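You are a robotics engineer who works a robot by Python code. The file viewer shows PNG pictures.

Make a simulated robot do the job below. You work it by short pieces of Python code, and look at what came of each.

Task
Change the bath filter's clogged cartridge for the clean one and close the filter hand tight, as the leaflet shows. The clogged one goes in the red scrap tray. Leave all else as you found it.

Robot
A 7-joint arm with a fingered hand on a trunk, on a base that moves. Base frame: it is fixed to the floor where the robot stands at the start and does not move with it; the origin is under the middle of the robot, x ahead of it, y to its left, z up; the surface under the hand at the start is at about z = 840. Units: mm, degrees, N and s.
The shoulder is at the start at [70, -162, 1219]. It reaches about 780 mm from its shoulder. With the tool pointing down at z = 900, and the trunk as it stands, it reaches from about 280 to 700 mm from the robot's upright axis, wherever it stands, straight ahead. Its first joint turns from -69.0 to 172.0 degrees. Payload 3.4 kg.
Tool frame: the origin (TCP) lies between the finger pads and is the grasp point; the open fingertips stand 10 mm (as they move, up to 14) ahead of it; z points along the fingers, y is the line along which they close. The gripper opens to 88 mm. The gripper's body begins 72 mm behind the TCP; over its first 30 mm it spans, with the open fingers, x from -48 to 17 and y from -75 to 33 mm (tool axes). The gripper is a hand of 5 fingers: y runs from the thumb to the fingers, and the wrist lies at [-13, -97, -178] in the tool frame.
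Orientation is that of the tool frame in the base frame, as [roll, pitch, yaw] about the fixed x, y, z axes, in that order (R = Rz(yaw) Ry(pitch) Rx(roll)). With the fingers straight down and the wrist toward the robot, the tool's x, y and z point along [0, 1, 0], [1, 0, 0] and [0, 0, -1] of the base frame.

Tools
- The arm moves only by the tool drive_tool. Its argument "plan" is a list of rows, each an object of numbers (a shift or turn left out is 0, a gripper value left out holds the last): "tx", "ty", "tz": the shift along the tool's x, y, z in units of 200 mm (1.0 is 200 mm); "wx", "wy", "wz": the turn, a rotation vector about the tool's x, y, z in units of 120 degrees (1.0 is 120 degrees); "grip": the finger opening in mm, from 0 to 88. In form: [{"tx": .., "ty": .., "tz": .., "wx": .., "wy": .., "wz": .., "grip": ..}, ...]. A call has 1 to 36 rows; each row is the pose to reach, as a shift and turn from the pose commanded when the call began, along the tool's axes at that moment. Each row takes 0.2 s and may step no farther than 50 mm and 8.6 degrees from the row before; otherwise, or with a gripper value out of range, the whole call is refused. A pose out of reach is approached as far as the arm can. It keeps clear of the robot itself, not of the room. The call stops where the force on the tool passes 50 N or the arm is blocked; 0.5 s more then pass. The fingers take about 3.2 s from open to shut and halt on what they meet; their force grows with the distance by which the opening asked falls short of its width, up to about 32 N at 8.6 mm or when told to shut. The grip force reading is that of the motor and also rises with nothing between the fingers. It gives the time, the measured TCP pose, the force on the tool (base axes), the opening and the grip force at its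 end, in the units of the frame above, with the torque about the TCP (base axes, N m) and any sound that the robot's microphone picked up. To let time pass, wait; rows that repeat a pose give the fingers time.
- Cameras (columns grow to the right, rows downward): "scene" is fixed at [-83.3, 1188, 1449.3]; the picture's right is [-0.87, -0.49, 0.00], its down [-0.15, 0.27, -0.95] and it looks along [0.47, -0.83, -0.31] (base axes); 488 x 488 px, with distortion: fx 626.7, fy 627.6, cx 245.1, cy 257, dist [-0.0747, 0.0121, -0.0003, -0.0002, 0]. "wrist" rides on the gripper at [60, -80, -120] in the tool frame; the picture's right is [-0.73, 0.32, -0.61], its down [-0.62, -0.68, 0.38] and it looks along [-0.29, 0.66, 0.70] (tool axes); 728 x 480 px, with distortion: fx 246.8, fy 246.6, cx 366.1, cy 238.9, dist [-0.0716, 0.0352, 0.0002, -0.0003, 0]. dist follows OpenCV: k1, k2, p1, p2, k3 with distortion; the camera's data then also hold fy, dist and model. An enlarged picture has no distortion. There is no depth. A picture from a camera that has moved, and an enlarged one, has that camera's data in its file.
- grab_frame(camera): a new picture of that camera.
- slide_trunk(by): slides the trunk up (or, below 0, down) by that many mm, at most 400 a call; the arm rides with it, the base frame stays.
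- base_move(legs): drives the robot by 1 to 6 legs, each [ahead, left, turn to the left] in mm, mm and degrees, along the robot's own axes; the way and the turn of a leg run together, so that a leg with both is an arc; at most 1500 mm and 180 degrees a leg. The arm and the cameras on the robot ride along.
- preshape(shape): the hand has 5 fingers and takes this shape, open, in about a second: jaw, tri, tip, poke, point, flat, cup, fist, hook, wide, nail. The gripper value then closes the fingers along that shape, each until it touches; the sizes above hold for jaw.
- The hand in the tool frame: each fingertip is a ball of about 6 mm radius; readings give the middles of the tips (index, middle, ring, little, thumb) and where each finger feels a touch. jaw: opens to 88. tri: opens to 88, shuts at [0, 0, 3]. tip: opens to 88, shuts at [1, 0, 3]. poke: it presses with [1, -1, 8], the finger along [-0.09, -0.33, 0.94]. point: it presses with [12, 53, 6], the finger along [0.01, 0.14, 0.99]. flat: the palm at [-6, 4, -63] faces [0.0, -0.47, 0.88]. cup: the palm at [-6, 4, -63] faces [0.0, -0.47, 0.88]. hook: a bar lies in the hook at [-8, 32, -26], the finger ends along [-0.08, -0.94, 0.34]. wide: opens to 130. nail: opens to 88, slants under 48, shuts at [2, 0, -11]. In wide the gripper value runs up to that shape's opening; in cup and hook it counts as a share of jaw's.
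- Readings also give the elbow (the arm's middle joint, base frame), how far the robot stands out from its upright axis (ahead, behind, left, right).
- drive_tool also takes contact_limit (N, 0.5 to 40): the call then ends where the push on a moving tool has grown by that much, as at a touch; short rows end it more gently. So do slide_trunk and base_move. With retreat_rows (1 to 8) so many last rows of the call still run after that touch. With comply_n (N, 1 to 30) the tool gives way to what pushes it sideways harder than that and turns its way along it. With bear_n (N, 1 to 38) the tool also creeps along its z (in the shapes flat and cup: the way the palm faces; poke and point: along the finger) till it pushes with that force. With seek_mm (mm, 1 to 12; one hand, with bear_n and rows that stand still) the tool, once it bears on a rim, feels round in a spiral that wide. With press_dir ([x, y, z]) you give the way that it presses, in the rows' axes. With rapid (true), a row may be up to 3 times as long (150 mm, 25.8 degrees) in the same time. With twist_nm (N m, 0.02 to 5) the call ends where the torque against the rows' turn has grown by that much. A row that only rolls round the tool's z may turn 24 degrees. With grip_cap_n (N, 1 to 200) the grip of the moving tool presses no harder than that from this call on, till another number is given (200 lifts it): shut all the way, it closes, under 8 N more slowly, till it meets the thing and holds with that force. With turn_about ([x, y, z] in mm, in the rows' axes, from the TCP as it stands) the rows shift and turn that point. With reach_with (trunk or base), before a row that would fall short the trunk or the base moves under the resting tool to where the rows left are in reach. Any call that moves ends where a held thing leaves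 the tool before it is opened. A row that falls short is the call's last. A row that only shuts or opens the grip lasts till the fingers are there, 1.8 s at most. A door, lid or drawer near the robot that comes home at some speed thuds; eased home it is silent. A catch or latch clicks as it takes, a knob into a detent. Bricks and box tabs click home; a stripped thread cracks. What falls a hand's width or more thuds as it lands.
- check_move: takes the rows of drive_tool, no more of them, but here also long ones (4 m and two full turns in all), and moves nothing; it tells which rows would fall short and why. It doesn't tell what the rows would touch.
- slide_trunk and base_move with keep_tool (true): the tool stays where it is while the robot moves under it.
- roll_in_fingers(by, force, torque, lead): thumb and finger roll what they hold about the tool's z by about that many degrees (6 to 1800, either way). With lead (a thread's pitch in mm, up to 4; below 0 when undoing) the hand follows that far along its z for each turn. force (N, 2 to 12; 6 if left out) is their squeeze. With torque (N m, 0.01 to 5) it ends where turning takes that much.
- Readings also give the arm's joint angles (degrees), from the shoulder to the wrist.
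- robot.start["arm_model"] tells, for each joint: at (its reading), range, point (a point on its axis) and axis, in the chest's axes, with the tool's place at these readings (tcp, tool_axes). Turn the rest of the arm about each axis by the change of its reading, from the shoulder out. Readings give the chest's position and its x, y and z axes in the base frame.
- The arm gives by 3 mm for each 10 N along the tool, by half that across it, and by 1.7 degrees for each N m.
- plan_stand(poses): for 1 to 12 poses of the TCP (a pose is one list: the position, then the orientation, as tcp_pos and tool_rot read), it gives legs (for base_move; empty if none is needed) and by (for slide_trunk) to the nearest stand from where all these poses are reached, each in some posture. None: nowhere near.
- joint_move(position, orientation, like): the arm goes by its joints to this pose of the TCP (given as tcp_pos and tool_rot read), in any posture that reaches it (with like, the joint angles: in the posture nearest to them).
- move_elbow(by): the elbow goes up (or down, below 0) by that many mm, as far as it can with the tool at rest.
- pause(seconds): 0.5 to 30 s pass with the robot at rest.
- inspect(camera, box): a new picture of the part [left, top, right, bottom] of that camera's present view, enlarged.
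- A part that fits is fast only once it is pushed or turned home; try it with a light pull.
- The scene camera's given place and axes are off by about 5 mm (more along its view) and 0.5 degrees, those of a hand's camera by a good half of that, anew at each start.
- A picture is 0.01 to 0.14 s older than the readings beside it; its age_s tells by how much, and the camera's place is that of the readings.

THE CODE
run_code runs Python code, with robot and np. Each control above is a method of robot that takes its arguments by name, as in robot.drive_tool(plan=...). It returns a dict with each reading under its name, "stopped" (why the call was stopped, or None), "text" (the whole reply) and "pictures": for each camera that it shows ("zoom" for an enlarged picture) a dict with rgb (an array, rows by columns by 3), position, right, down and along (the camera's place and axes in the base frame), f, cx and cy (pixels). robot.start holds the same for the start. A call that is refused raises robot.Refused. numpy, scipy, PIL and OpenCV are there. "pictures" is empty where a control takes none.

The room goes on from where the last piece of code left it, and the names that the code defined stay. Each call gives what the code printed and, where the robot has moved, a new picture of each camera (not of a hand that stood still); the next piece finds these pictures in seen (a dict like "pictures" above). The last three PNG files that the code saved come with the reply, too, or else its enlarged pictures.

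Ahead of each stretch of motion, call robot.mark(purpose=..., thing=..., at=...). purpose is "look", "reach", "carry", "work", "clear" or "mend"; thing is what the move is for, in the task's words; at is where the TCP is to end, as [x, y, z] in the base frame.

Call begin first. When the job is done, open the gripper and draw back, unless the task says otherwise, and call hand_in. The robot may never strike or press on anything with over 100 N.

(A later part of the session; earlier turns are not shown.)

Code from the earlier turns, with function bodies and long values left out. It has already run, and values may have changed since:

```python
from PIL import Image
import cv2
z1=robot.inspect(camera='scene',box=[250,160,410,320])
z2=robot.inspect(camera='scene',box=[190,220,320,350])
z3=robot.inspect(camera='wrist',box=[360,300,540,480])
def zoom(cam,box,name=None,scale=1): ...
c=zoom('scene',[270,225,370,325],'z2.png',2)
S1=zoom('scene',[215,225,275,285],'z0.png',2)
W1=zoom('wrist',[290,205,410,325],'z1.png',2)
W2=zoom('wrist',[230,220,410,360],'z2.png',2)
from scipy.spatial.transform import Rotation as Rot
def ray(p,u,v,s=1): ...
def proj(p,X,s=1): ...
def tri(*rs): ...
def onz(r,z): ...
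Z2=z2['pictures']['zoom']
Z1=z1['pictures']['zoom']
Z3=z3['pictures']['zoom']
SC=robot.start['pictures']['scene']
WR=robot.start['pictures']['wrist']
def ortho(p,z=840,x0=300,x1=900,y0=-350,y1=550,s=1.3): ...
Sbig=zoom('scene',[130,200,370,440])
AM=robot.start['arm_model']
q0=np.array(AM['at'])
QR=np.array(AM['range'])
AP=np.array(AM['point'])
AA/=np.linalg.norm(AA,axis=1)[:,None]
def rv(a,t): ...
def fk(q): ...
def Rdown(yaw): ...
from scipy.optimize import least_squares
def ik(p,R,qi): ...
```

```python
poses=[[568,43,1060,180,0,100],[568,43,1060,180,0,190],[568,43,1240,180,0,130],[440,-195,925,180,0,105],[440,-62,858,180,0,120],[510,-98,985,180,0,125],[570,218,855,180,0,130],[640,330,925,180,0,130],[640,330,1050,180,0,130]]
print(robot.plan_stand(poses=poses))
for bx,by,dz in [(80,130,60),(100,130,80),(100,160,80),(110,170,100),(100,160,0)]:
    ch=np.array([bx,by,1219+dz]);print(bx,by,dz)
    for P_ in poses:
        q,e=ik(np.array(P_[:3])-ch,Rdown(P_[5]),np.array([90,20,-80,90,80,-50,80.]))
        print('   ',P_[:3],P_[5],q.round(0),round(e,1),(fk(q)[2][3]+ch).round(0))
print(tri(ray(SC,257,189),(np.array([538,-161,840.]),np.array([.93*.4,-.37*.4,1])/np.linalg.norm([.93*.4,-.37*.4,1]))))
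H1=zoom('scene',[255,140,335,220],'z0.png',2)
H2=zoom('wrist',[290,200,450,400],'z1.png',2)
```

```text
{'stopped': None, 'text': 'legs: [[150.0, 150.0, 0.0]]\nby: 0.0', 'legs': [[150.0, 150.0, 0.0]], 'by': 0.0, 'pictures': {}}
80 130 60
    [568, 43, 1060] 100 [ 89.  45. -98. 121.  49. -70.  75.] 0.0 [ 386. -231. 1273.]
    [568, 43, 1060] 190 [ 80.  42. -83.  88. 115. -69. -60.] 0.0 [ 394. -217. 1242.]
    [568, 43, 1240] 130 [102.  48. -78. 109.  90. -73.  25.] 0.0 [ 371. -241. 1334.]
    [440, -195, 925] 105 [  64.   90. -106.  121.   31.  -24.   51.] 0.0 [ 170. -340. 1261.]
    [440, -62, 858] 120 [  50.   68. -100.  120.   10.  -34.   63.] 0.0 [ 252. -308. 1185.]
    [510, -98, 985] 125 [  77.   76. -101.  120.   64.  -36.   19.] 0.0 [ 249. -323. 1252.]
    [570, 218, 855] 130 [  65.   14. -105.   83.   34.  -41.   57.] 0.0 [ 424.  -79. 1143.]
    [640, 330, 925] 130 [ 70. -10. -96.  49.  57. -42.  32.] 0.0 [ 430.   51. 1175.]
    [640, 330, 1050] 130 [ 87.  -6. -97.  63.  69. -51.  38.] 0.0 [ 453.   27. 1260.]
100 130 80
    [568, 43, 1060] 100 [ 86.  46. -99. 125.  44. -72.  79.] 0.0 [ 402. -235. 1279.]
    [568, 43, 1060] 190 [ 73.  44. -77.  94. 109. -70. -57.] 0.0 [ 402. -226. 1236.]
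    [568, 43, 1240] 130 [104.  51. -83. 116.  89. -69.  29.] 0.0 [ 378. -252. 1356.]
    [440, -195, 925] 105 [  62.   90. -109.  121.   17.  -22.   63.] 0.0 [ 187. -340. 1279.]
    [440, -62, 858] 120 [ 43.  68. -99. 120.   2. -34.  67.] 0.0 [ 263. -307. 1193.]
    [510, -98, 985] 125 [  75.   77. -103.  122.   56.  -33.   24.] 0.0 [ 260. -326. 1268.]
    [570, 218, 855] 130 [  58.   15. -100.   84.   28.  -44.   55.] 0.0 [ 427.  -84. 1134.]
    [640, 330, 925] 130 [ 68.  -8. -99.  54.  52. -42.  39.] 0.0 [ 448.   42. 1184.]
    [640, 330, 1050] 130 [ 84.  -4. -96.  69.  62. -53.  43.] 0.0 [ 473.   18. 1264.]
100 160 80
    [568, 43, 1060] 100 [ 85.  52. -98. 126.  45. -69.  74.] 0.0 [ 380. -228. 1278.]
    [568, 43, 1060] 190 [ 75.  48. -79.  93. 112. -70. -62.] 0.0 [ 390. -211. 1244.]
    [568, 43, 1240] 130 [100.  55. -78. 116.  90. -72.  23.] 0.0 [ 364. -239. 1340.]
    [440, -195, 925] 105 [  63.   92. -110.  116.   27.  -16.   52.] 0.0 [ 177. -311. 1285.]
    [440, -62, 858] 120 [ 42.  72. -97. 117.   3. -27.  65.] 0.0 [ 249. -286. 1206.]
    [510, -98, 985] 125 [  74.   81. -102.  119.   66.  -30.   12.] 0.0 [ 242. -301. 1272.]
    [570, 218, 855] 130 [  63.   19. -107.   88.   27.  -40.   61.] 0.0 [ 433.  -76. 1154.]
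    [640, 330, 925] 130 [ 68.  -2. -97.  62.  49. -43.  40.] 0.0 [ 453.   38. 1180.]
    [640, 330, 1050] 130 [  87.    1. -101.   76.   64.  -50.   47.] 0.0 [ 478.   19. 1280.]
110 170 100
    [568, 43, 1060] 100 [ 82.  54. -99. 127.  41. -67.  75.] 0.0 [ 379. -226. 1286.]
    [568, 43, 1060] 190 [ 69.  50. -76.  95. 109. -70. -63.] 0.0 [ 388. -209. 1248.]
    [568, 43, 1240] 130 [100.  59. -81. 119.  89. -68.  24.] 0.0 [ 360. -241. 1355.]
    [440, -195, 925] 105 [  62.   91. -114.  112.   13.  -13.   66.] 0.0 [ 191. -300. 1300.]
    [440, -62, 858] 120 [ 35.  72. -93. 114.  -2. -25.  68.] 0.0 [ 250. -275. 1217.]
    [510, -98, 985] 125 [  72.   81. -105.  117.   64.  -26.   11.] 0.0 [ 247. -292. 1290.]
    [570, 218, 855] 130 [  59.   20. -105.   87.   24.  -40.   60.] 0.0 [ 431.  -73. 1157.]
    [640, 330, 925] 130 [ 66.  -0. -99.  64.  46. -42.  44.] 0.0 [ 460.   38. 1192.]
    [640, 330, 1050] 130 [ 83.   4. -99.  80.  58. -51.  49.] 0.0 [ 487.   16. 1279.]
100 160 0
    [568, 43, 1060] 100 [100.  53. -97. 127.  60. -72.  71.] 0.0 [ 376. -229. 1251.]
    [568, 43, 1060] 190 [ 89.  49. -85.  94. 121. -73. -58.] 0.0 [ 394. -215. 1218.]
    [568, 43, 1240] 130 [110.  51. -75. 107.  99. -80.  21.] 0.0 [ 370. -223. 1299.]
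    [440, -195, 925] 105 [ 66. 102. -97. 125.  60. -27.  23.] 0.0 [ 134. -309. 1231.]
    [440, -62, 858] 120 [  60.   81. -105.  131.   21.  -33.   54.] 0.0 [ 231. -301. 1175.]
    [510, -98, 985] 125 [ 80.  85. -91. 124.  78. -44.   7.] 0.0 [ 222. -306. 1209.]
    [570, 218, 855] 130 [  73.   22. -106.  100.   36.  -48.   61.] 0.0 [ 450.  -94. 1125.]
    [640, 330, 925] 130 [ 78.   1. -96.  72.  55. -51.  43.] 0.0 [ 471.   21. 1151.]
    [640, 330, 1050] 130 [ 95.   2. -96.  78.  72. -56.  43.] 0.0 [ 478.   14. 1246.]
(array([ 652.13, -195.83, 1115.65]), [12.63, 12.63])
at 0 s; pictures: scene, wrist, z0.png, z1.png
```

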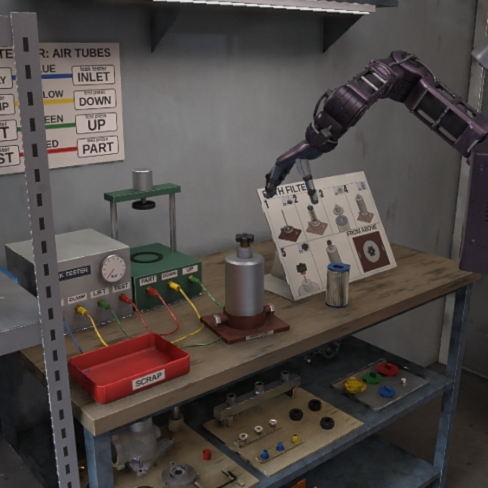

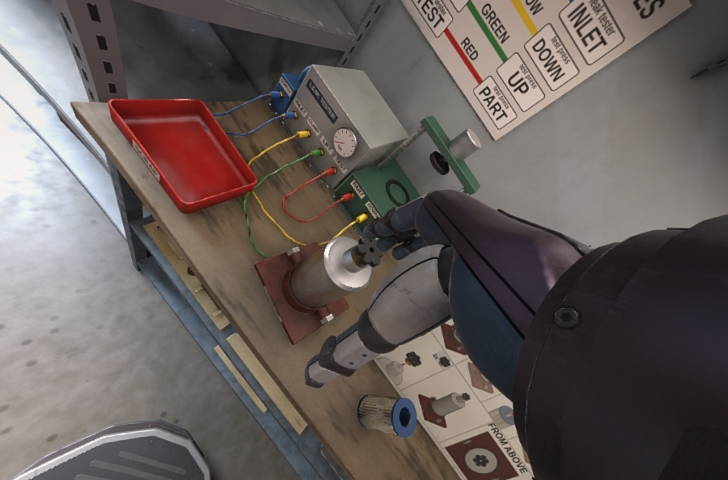

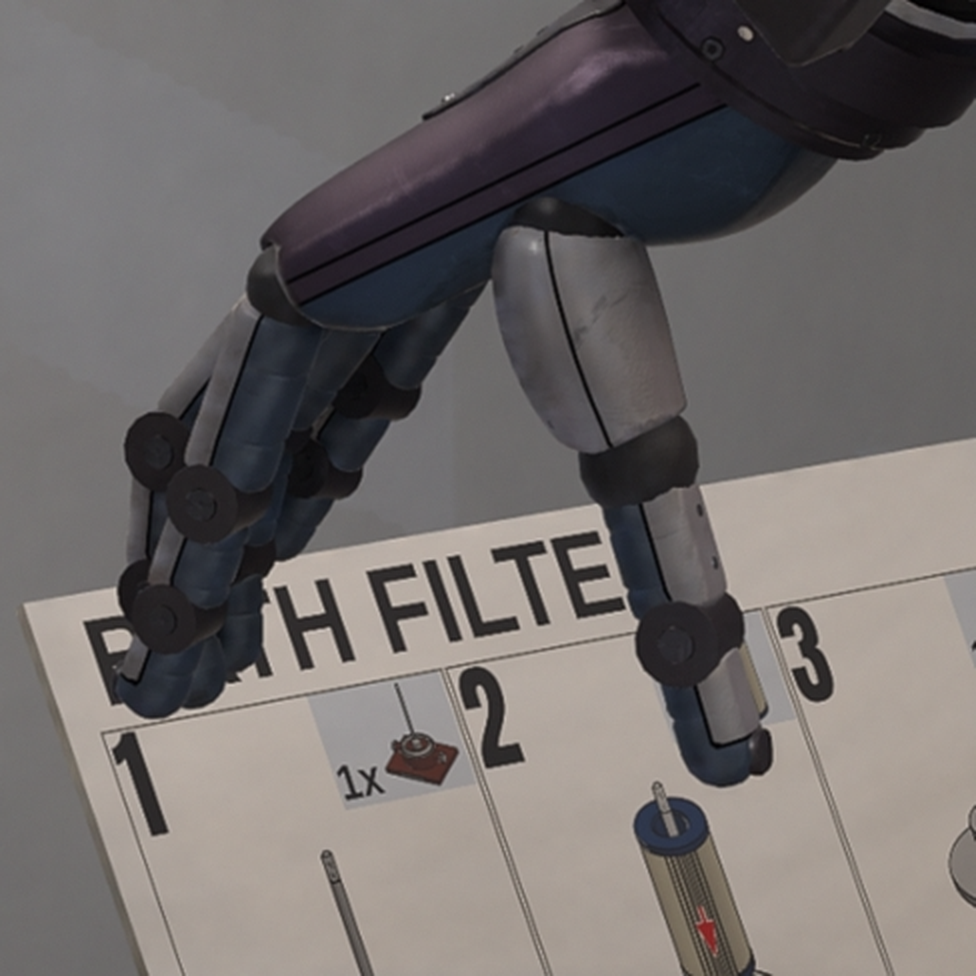

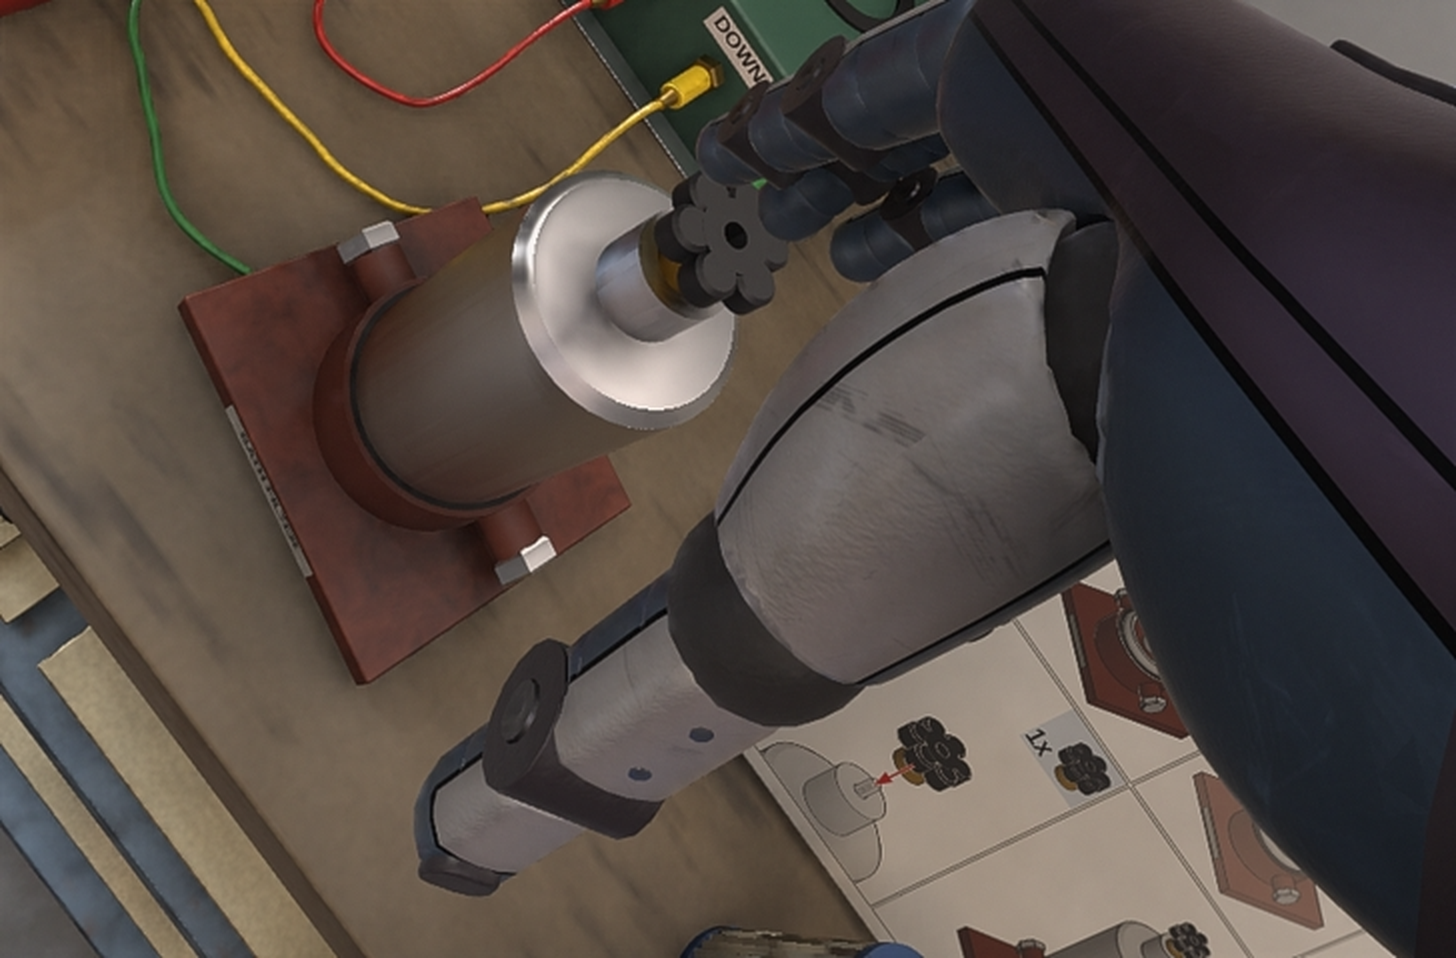

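```python
def pose(r): return np.array(r['tcp_pos'],float),Rot.from_euler('xyz',r['tool_rot'],degrees=True).as_matrix()
def tipsW(r):
    p,R=pose(r);return p+np.array(r['fingertips'])@R.T
T=tipsW(robot.start);print(proj(H1,T,2));print(proj(H2,T,2))
sift=cv2.SIFT_create(1500)
VIEWS=[]
def sweep(r):
    D=[];F=[];tl=[]
    for bx in [(60,0,300,160),(240,0,480,160),(440,0,680,160),(60,140,300,300),(240,140,480,300),(140,300,380,460),(300,320,540,480)]:
        z=zoom('wrist',list(bx));tl.append(z)
        k,d=sift.detectAndCompute(cv2.createCLAHE(2,(4,4)).apply(cv2.cvtColor(z['rgb'],cv2.COLOR_RGB2GRAY)),None)
        if d is None: continue
        uv=np.array([q.pt for q in k]);x=np.c_[(uv[:,0]-z['cx'])/z['f'],(uv[:,1]-z['cy'])/z['f'],np.ones(len(uv))]
        D.append(x/np.linalg.norm(x,axis=1)[:,None]);F.append(d)
    VIEWS.append(dict(d=np.vstack(D),f=np.vstack(F),o=np.array(z['position']),R=np.c_[z['right'],z['down'],z['along']],tiles=tl,r=r))
    return len(VIEWS[-1]['d'])
print(sweep(robot.start))
def show(r):
    print({k:r.get(k) for k in ('stopped','time_s','tcp_pos','tool_rot','force','ft_torque','width','finger_force')})
    skip=('time_s','tcp_pos','tool_rot','force:','ft_torque','width','finger_force','chest','stands','robot x','shape','elbow','trunk')
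    print('   '+' | '.join(l for l in r['text'].split('\n') if not l.startswith(skip)))
# lobes of the knob
kc=onz(ray(S1,484,168,2),1064.7)
for q in [(483,204),(580,187),(386,186),(579,156),(388,155)]:
    d=onz(ray(S1,*q,2),1064.7)-kc;print(np.hypot(*d[:2]),np.degrees(np.arctan2(d[1],d[0])))
Image.fromarray(VIEWS[0]['tiles'][0]['rgb']).save('z0.png')
```

```text
[[ 94.97 694.75]
 [132.07 681.09]
 [165.68 649.1 ]
 [212.99 543.5 ]
 [655.69 750.44]]
[[741.96 140.39]
 [804.28 194.99]
 [873.07 235.69]
 [996.42 259.38]
 [499.15 782.42]]
4466
16.964596030169584 119.12678195018646
15.65366974770897 174.43561981084827
15.606613079497913 62.688403357227614
14.025893223249158 -126.27384047026302
14.360011992081239 3.853488764133719
at 0 s; pictures: z0.png
```

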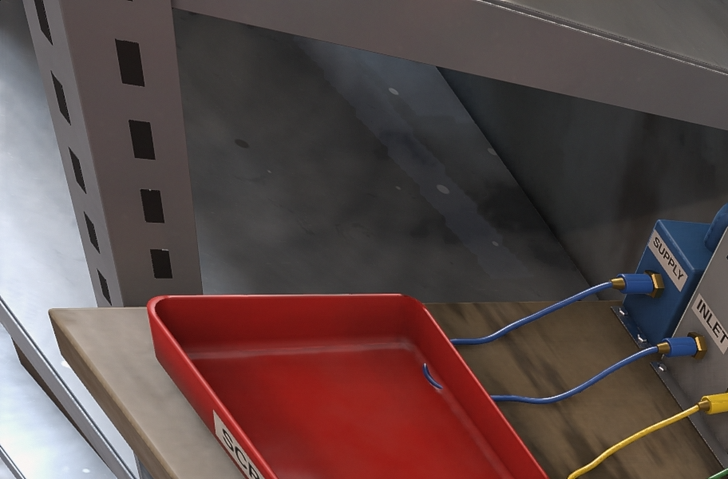

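```python
robot.mark(purpose='reach',thing='filter knob',at=[574,42,1062])
r=robot.base_move(legs=[[100,150,0]]);show(r);print(r['robot x, y, heading'])
sweep(r)
SH=[(H1,robot.start)]
def szoom(P,half=30,name=None,s=2):
    u,v=proj(SC,np.array(P,float))[0];u+=5
    return zoom('scene',[int(u-half),int(v-half),int(u-half)+2*half,int(v-half)+2*half],name,s)
H3=szoom(pose(r)[0]+[0,0,20],45,'z0.png');SH.append((H3,r));print(proj(H3,tipsW(r),2))
```

```text
{'stopped': None, 'time_s': 2.2, 'tcp_pos': [542.9, 243.5, 1171.1], 'tool_rot': [-180.0, -0.2, 89.8], 'force': [0.6, -0.1, -0.3], 'ft_torque': [0.05, 0.02, 0.01], 'width': 87.4, 'finger_force': 0.0}
   fingertips: [[5.4, 48.5, 2.3], [-9.2, 49.3, 2.9], [-22.7, 50.1, 0.1], [-35.8, 48.2, -15.8], [-0.1, -50.1, 1.3]] | joint angles: [126.4, 7.7, -102.0, 105.9, 86.0, -78.5, 98.8]
[102.7, 146.9, -0.1]
[[190.82 591.33]
 [235.55 577.27]
 [275.3  546.04]
 [323.74 445.56]
 [690.67 648.17]]
at 2 s; pictures: scene, wrist, z0.png
```

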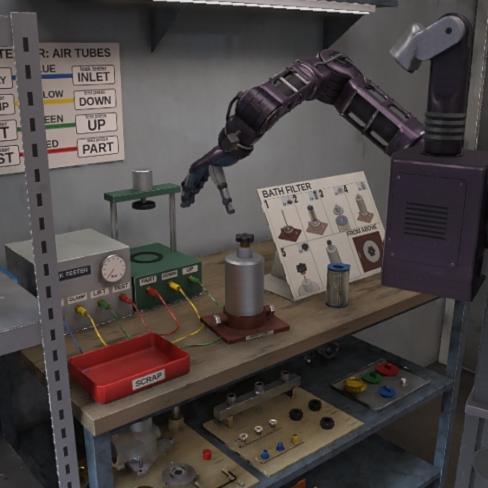

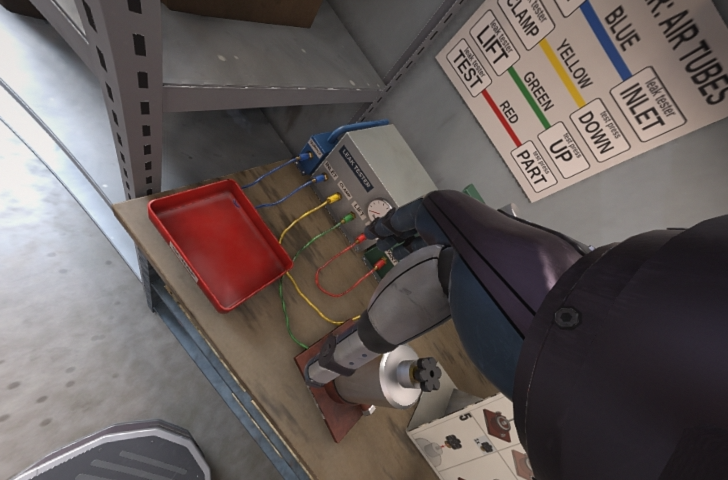

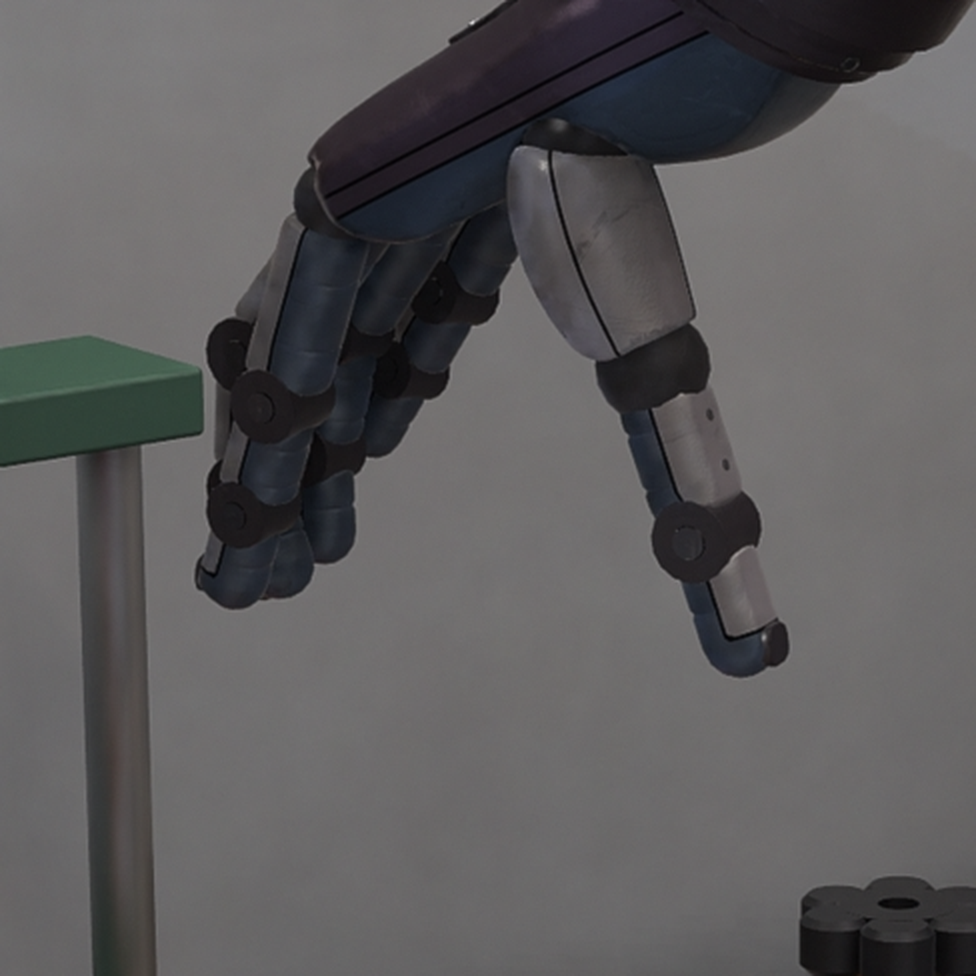

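```python
K2=zoom('wrist',[395,345,465,405],'z1.png',1)
LAST=r
def mkrows(ps,ref=None):
    p0,R0=ref if ref is not None else pose(LAST)
    rows=[]
    for p,R,g in ps:
        t=R0.T@(np.array(p,float)-p0)/200;w=np.degrees(Rot.from_matrix(R0.T@R).as_rotvec())/120
        d=dict(tx=float(t[0]),ty=float(t[1]),tz=float(t[2]),wx=float(w[0]),wy=float(w[1]),wz=float(w[2]))
        if g is not None:d['grip']=float(g)
        rows.append(d)
    return rows
def path(wps,R1=None,step=35,rstep=7,blend=40,grip=None,rspan=(0,1),ref=None):
    """smooth polyline from the present pose, corners rounded, eased at both ends"""
    p0,R0=ref if ref is not None else pose(LAST)
    if R1 is None:R1=R0
    P=[p0]+[np.array(w,float) for w in wps];pts=[P[0]]
    bl=blend if hasattr(blend,'__len__') else [blend]*len(P)
    for i in range(1,len(P)-1):
        a=P[i-1]-P[i];b=P[i+1]-P[i];la=np.linalg.norm(a);lb=np.linalg.norm(b)
        A=P[i]+a/la*min(bl[i-1],la/2);B=P[i]+b/lb*min(bl[i-1],lb/2)
        for t in np.linspace(0,1,12):pts.append((1-t)**2*A+2*t*(1-t)*P[i]+t*t*B)
    pts.append(P[-1]);pts=np.array(pts)
    s=np.r_[0,np.cumsum(np.linalg.norm(np.diff(pts,axis=0),axis=1))]+np.arange(len(pts))*1e-9
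    w=Rot.from_matrix(R0.T@R1).as_rotvec();ang=np.degrees(np.linalg.norm(w))/(rspan[1]-rspan[0])
    m=max(s[-1]/step,ang/rstep)
    if m<=1: v=np.array([1.]) if m<.5 else np.array([1,.7])
    else: v=np.r_[.4,.8,np.ones(max(0,int(np.ceil(m-2.2)))),.7,.3]
    f=np.cumsum(v)/v.sum();out=[]
    for x in f:
        p=np.array([np.interp(x*s[-1],s,pts[:,k]) for k in range(3)])
        out.append((p,R0@Rot.from_rotvec(w*np.clip((x-rspan[0])/(rspan[1]-rspan[0]),0,1)).as_matrix(),grip))
    return out
def drive(rows,quiet=False,**kw):
    global LAST
    LAST=robot.drive_tool(plan=rows,**kw)
    if not quiet: show(LAST)
    return LAST
def go(wps,R1=None,kw={},**a):
    return drive(mkrows(path(wps,R1,**a),a.get('ref')),**kw)
LAST=robot.slide_trunk(by=70,keep_tool=True);show(LAST)
LAST=robot.preshape(shape='tip');show(LAST)
rows=mkrows(path([[576,42,1150],[576,42,1100]],Rdown(119),grip=64,rspan=(0,.85)))
ck=robot.check_move(plan=rows);print(ck['text'])
```

```text
{'stopped': None, 'time_s': 4.0, 'tcp_pos': [543.8, 243.5, 1169.8], 'tool_rot': [-180.0, -0.2, 89.9], 'force': [-0.4, 0.3, 0.5], 'ft_torque': [-0.03, 0.04, 0.02], 'width': 87.4, 'finger_force': 0.1}
   fingertips: [[5.4, 48.5, 2.3], [-9.2, 49.3, 2.9], [-22.7, 50.1, 0.1], [-35.8, 48.2, -15.8], [-0.1, -50.1, 1.3]] | joint angles: [120.3, 5.9, -108.0, 110.7, 76.8, -75.0, 107.7]
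{'stopped': None, 'time_s': 4.9, 'tcp_pos': [544.0, 243.6, 1170.1], 'tool_rot': [-180.0, -0.2, 89.8], 'force': [0.1, -0.4, 0.2], 'ft_torque': [0.02, 0.0, 0.01], 'width': 87.1, 'finger_force': 0.0}
   fingertips: [[1.0, 48.4, 2.6], [-6.8, -2.0, -38.3], [-21.0, -5.8, -41.4], [-31.0, -8.2, -47.7], [-0.1, -50.1, 1.3]] | joint angles: [120.3, 5.9, -108.0, 110.6, 76.8, -75.0, 107.7]
every row is in reach
fingertips at the last pose, as now bent (base frame): [[618.0, 68.0, 1099.0], [576.0, 36.0, 1139.0], [581.0, 22.0, 1142.0], [584.0, 12.0, 1148.0], [532.0, 19.0, 1100.0]]
at 5 s; pictures: scene, wrist, z1.png
```

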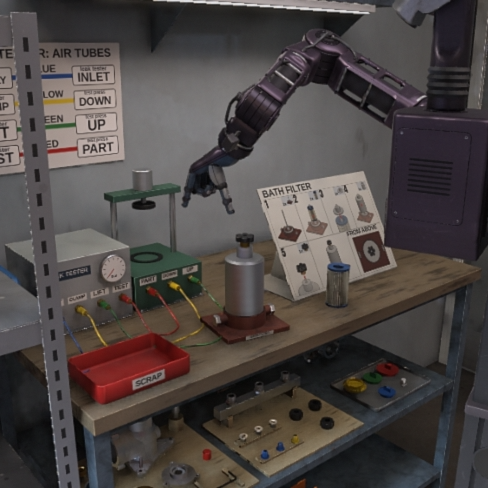

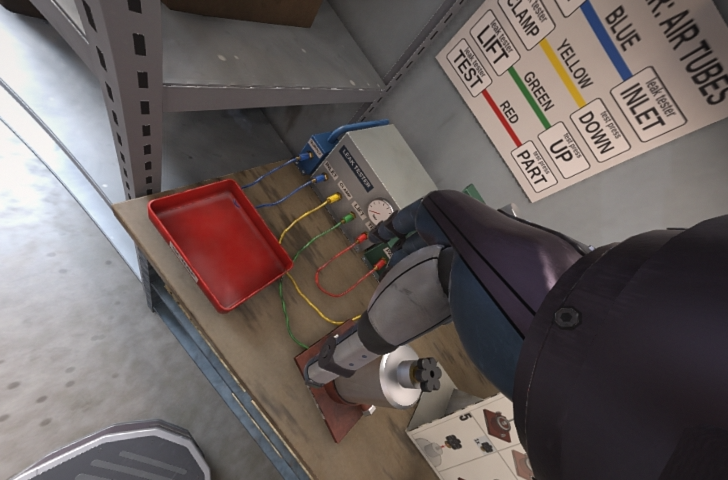

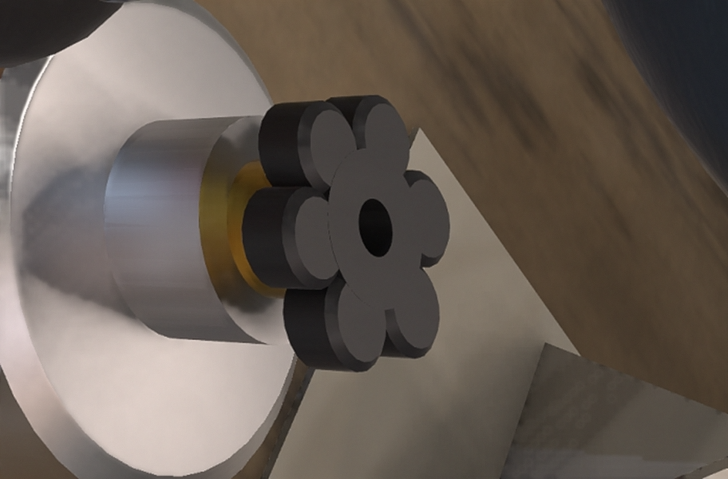

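```python
X,e=tri(ray(W1,902,357,2),ray(K2,375,227));print(X,e)
r=go([[X[0],X[1],1150],[X[0],X[1],1095]],Rdown(119),grip=64,rspan=(0,.85))
sweep(r)
def wzoom(P,half=45,name=None,s=2):
    p,R=pose(LAST)
    cam=dict(WR);cam['position']=p+R@np.array([60,-80,-120.])
    p0,R0=pose(robot.start)
    for k in ('right','down','along'):cam[k]=R@R0.T@WR[k]
    u,v=proj(cam,np.array(P,float))[0];hw=int(half*1.5)
    u=int(np.clip(u,hw,728-hw));v=int(np.clip(v,half,480-half))
    return zoom('wrist',[u-hw,v-half,u+hw,v+half],name,s)
K3=wzoom(X+[0,0,10],65,'z1.png')
H4=szoom(X+[0,0,20],30,'z0.png');SH.append((H4,r));print(proj(H4,tipsW(r),2));print(proj(K3,tipsW(r),2),proj(K3,X,2))
```

```text
[ 579.06   39.22 1055.21] [0.63, 0.63]
{'stopped': None, 'time_s': 8.1, 'tcp_pos': [578.8, 41.4, 1096.5], 'tool_rot': [179.8, -0.1, 119.1], 'force': [1.1, -0.2, 0.9], 'ft_torque': [0.01, -0.03, 0.02], 'width': 60.3, 'finger_force': 0.1}
   fingertips: [[0.8, 37.6, 3.0], [-6.6, -2.5, -39.4], [-21.4, -6.2, -45.6], [-31.2, -7.7, -52.2], [0.1, -38.0, 2.1]] | joint angles: [114.4, 49.0, -124.4, 121.5, 63.2, -42.6, 56.7] | joints allow a turn about the tool's z of: [130.0, -20.0]
[[131.01 376.36]
 [430.74  56.81]
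 [459.7  -13.05]
 [471.65 -76.71]
 [693.79 371.59]]
[[1013.74   64.8 ]
 [1293.17  298.06]
 [1492.86  439.11]
 [1662.9   516.61]
 [ 711.35  786.05]] [[684.28 483.38]]
at 8 s; pictures: scene, wrist, z1.png, z0.png
```

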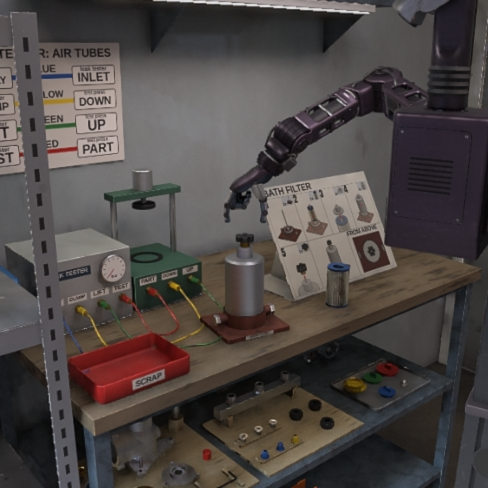

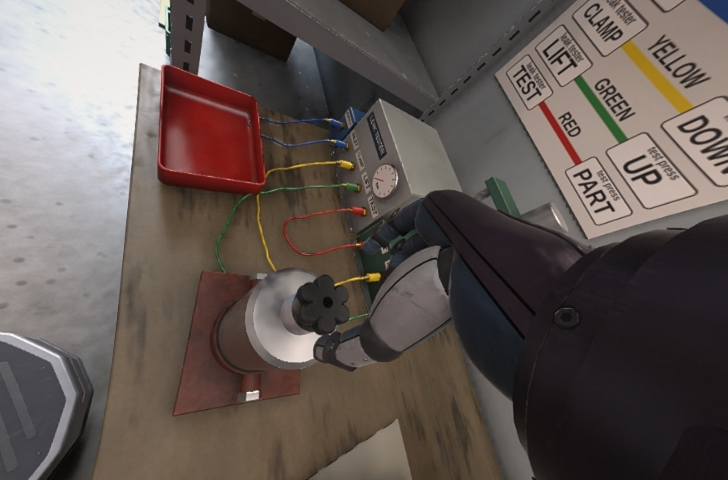

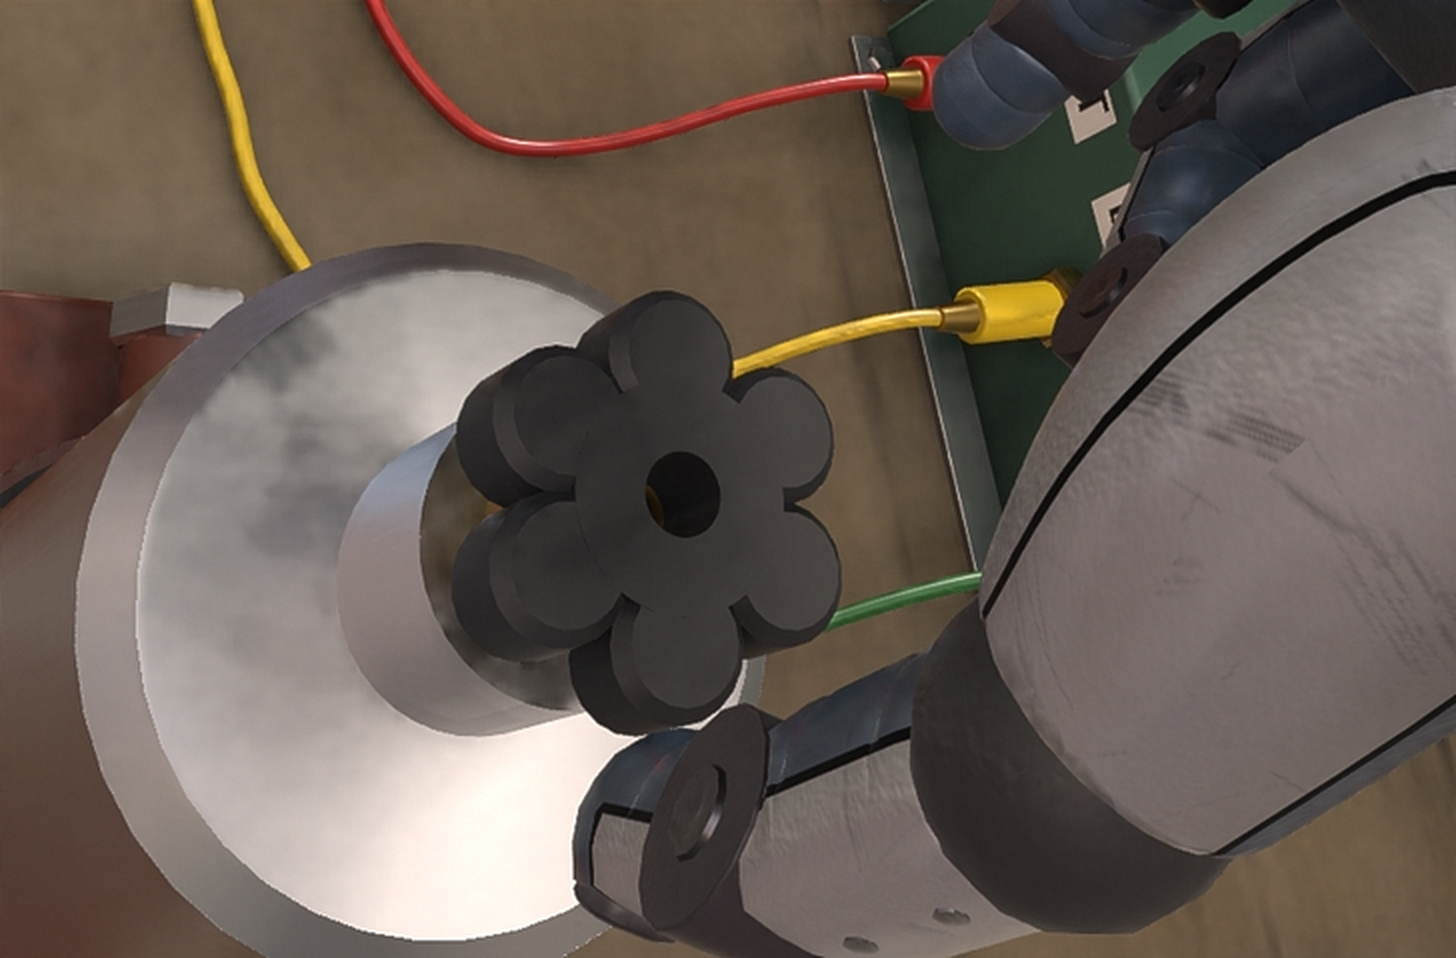

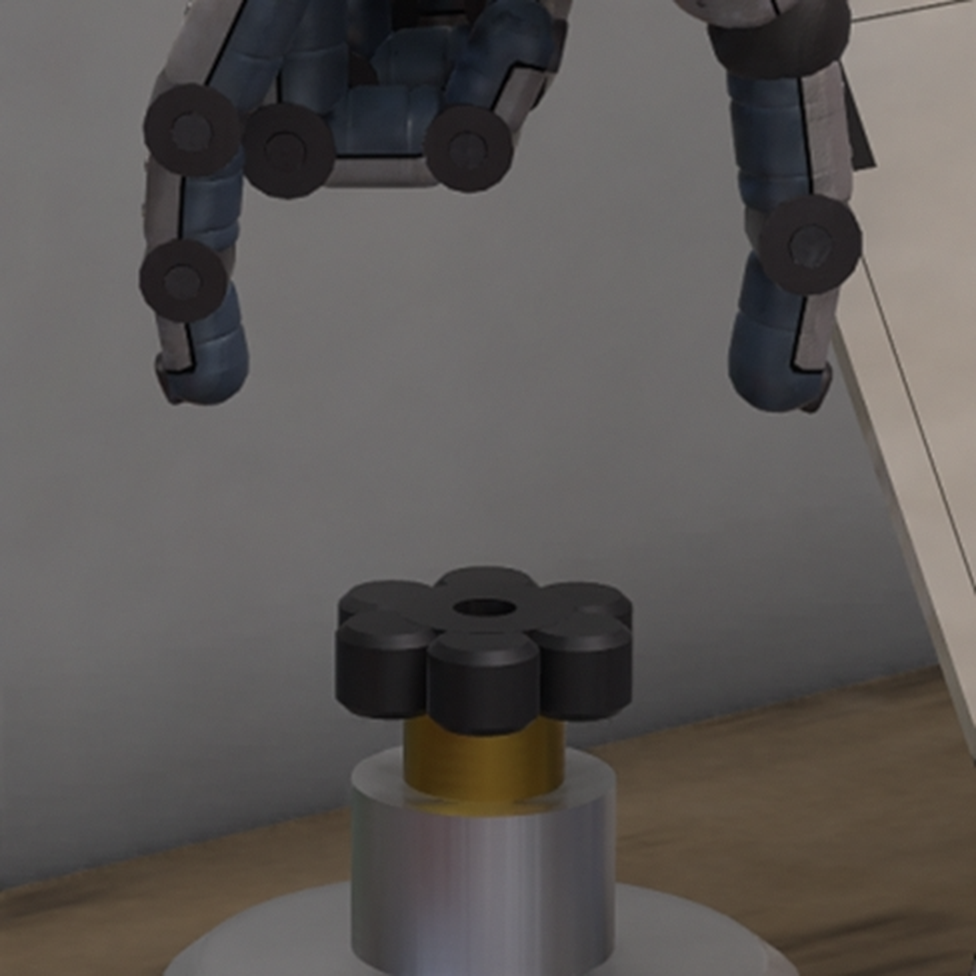

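```python
def camR(p): 
    U,_,Vt=np.linalg.svd(np.c_[p['right'],p['down'],p['along']]);return U@Vt
def isscene(p): return abs(p['position'][1]-1188)<1
CAL=np.zeros(12)
def cal(p,c=None):
    c=CAL if c is None else c
    c=c[6:12] if isscene(p) else c[:6]
    R=camR(p);R2=R@Rot.from_rotvec(np.radians(c[3:6])).as_matrix()
    q=dict(p);q['position']=p['position']+R@c[:3];q['right'],q['down'],q['along']=R2.T
    return q
def match(i,j):
    A,B=VIEWS[i],VIEWS[j]
    m=cv2.BFMatcher().knnMatch(A['f'],B['f'],k=2);out=[]
    for a,b in m:
        if a.distance<.75*b.distance:
            da,db=A['d'][a.queryIdx],B['d'][a.trainIdx]
            if np.linalg.norm(da-db)<.01:continue
            X,e=tri((A['o'],A['R']@da),(B['o'],B['R']@db));D=(X-A['o'])@(A['R']@da)
            if 150<D<1500 and e[0]/D<.006: out.append((da,db,X))
    return [np.array(x) for x in zip(*out)]
MM={(i,j):match(i,j) for i,j in [(0,1),(0,2),(1,2)]};print({k:len(v[0]) for k,v in MM.items()})
KNOWN=[(H1,(150,685),tipsW(SH[0][1])[0]),(H1,(722,751),tipsW(SH[0][1])[4]),(H3,(236,579),tipsW(SH[1][1])[0]),(H3,(738,642),tipsW(SH[1][1])[4]),
 (H4,(207,363),tipsW(SH[2][1])[0]),(H4,(777,364),tipsW(SH[2][1])[4]),(K3,(986,95),tipsW(SH[2][1])[0]),(W1,(890,216),tipsW(robot.start)[0]),(W1,(994,312),tipsW(robot.start)[1]),(W1,(1114,385),tipsW(robot.start)[2])]
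TIES=[[(S1,484,168,2),(W1,902,357,2),(K2,375,227,1),(K3,683,494,2)],
 [(Z2,141,453,1),(W2,300,292,2)],[(Z2,374,398,1),(W2,556,839,2)],[(Z2,38,365,1),(W2,712,147,2)],[(c,667,404,2),(Z3,244,309,1)]]
def solve():
    global CAL
    n=len(VIEWS)
    def f(x):
        out=[x[:3]/3,x[3:6]/.3,x[6:9]/np.array([5,5,9]),x[9:12]/.5]
        pv=x[12:].reshape(n,6);out+=[pv[:,:3].ravel()/.4,pv[:,3:].ravel()/.06]
        def cc(p):
            y=x[:12].copy()
            for k,V in enumerate(VIEWS):
                if np.linalg.norm(V['o']-p['position'])<.5:y[:6]+=pv[k]
            return cal(p,y)
        C=[(V['o']+V['R']@(x[:3]+pv[k,:3]),V['R']@Rot.from_rotvec(np.radians(x[3:6]+pv[k,3:])).as_matrix()) for k,V in enumerate(VIEWS)]
        for (i,j),m in MM.items():
            if len(m)==0: continue
            a=m[0]@C[i][1].T;b=m[1]@C[j][1].T;t=C[j][0]-C[i][0];t/=np.linalg.norm(t)
            na=np.cross(t,a);nb=np.cross(t,b)
            e=(na*b).sum(1)/np.sqrt((na**2).sum(1)+(nb**2).sum(1))/.001
            out.append(np.sign(e)*np.sqrt(np.log1p(e*e)))
        for p,uv,X in KNOWN:
            o,d=ray(cal(p,x[:12]),*uv,2);out.append(np.cross(X-o,d)/(.8 if isscene(p) else .5))
        for t in TIES:
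            rs=[ray(cc(p),u,v,s) for p,u,v,s in t];X,_=tri(*rs)
            for o,d in rs:out.append(np.cross(X-o,d)/.5)
        return np.concatenate(out)
    s=least_squares(f,np.r_[CAL,np.zeros(6*n)]);CAL=s.x[:12]
    print(CAL,'\n',np.sqrt(np.diag(np.linalg.inv(s.jac.T@s.jac)))[:12],'\n',s.x[12:].reshape(n,6))
    for p,uv,X in KNOWN:
        o,d=ray(cal(p),*uv,2);print((X-o-d*((X-o)@d))@camR(p),end='')
    print()
    for t in TIES:print(tri(*[ray(cal(p),u,v,s) for p,u,v,s in t]))
solve()
for yw in (140,160,180,200,240,60):
    print(yw,robot.check_move(plan=mkrows(path([[579,40,1053]],Rdown(yw))))['text'][:300])
```

```text
{(0, 1): 392, (0, 2): 195, (1, 2): 227}
[ 2.19 -2.95 -0.07 -0.17  0.04 -0.24  1.37 -2.4   5.68 -0.15 -0.45 -0.62] 
 [0.49 0.47 1.08 0.12 0.13 0.13 3.01 3.08 3.91 0.14 0.13 0.15] 
 [[-0.17 -0.06  0.23 -0.04 -0.04  0.01]
 [ 0.1   0.04 -0.11  0.01  0.01  0.02]
 [ 0.18 -0.06 -0.17  0.02  0.03 -0.03]]
[0.84 0.49 0.02][-0.58 -0.13  0.05][ 0.45 -0.29  0.03][ 0.26 -0.33 -0.01][-0.26 -0.22 -0.02][-0.9  -0.2   0.01][ 0.45 -0.6   0.01][-0.16  0.61  0.02][-0.02  0.22 -0.  ][-0.4  -0.19  0.06]
(array([ 580.34,   39.2 , 1058.82]), [0.22, 0.42, 0.46, 0.43])
(array([561.64, 141.12, 850.39]), [0.09, 0.09])
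(array([480.23,   4.61, 850.59]), [0.18, 0.18])
(array([680.85,  70.63, 851.37]), [0.14, 0.14])
(array([ 449.62, -200.11,  938.92]), [0.08, 0.08])
140 every row is in reach
fingertips at the last pose, as now bent (base frame): [[603.0, 69.0, 1050.0], [582.0, 32.0, 1093.0], [591.0, 21.0, 1099.0], [598.0, 14.0, 1105.0], [554.0, 10.0, 1051.0]]
160 every row is in reach
fingertips at the last pose, as now bent (base frame): [[591.0, 75.0, 1050.0], [585.0, 34.0, 1093.0], [597.0, 26.0, 1099.0], [606.0, 22.0, 1105.0], [566.0, 3.0, 1051.0]]
180 every row is in reach
fingertips at the last pose, as now bent (base frame): [[578.0, 77.0, 1050.0], [586.0, 36.0, 1093.0], [600.0, 33.0, 1099.0], [610.0, 32.0, 1105.0], [579.0, 1.0, 1051.0]]
200 every row is in reach
fingertips at the last pose, as now bent (base frame): [[565.0, 74.0, 1050.0], [587.0, 39.0, 1093.0], [601.0, 41.0, 1099.0], [610.0, 43.0, 1105.0], [592.0, 3.0, 1051.0]]
240 every row is in reach
fingertips at the last pose, as now bent (base frame): [[545.0, 57.0, 1050.0], [585.0, 44.0, 1093.0], [595.0, 54.0, 1099.0], [601.0, 62.0, 1105.0], [612.0, 20.0, 1051.0]]
60 every row is in reach
fingertips at the last pose, as now bent (base frame): [[612.0, 21.0, 1050.0], [573.0, 34.0, 1093.0], [563.0, 24.0, 1099.0], [557.0, 16.0, 1105.0], [546.0, 58.0, 1051.0]]
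at 8 s; pictures: scene, wrist
```

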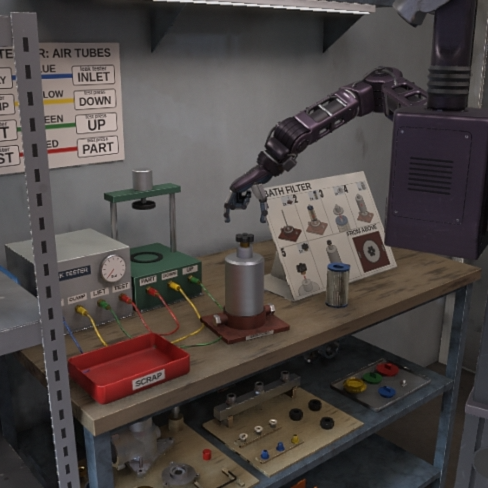

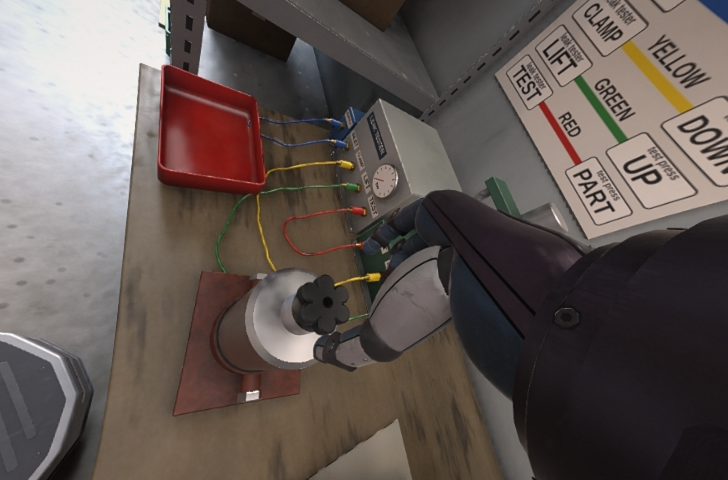

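```python
AX=np.array([580.3,39.2])
V=np.array([onz(ray(cal(K3),*q,2),1058.8) for q in [(622,392),(737,402),(785,501),(731,607),(627,597),(575,485)]]);d=V-V.mean(0)
an=np.degrees(np.arctan2(d[:,1],d[:,0]));print(V.mean(0),an%60)
YK=90+(an%60).mean();print(YK)
r=go([[AX[0],AX[1],1055.5]],Rdown(YK),grip=52,step=20)
K4=wzoom([*AX,1055],65,'z1.png');H5=szoom([*AX,1055],24,'z0.png')
```

```text
[ 579.62   39.21 1058.8 ] [32.74 25.22 29.51 25.99 27.46 26.98]
117.98244092923758
{'stopped': None, 'time_s': 9.4, 'tcp_pos': [580.8, 38.0, 1056.7], 'tool_rot': [-179.8, 0.1, 118.2], 'force': [-1.2, 0.8, 0.5], 'ft_torque': [0.01, 0.0, 0.0], 'width': 52.3, 'finger_force': 0.0}
   fingertips: [[0.6, 31.9, 4.2], [-6.6, -2.5, -39.4], [-20.9, -6.2, -47.6], [-31.2, -7.7, -52.2], [-0.1, -32.9, 2.8]] | joint angles: [107.3, 48.5, -124.2, 120.2, 54.4, -42.3, 61.5] | joints allow a turn about the tool's z of: [130.0, -20.0]
at 9 s; pictures: scene, wrist, z1.png, z0.png
```

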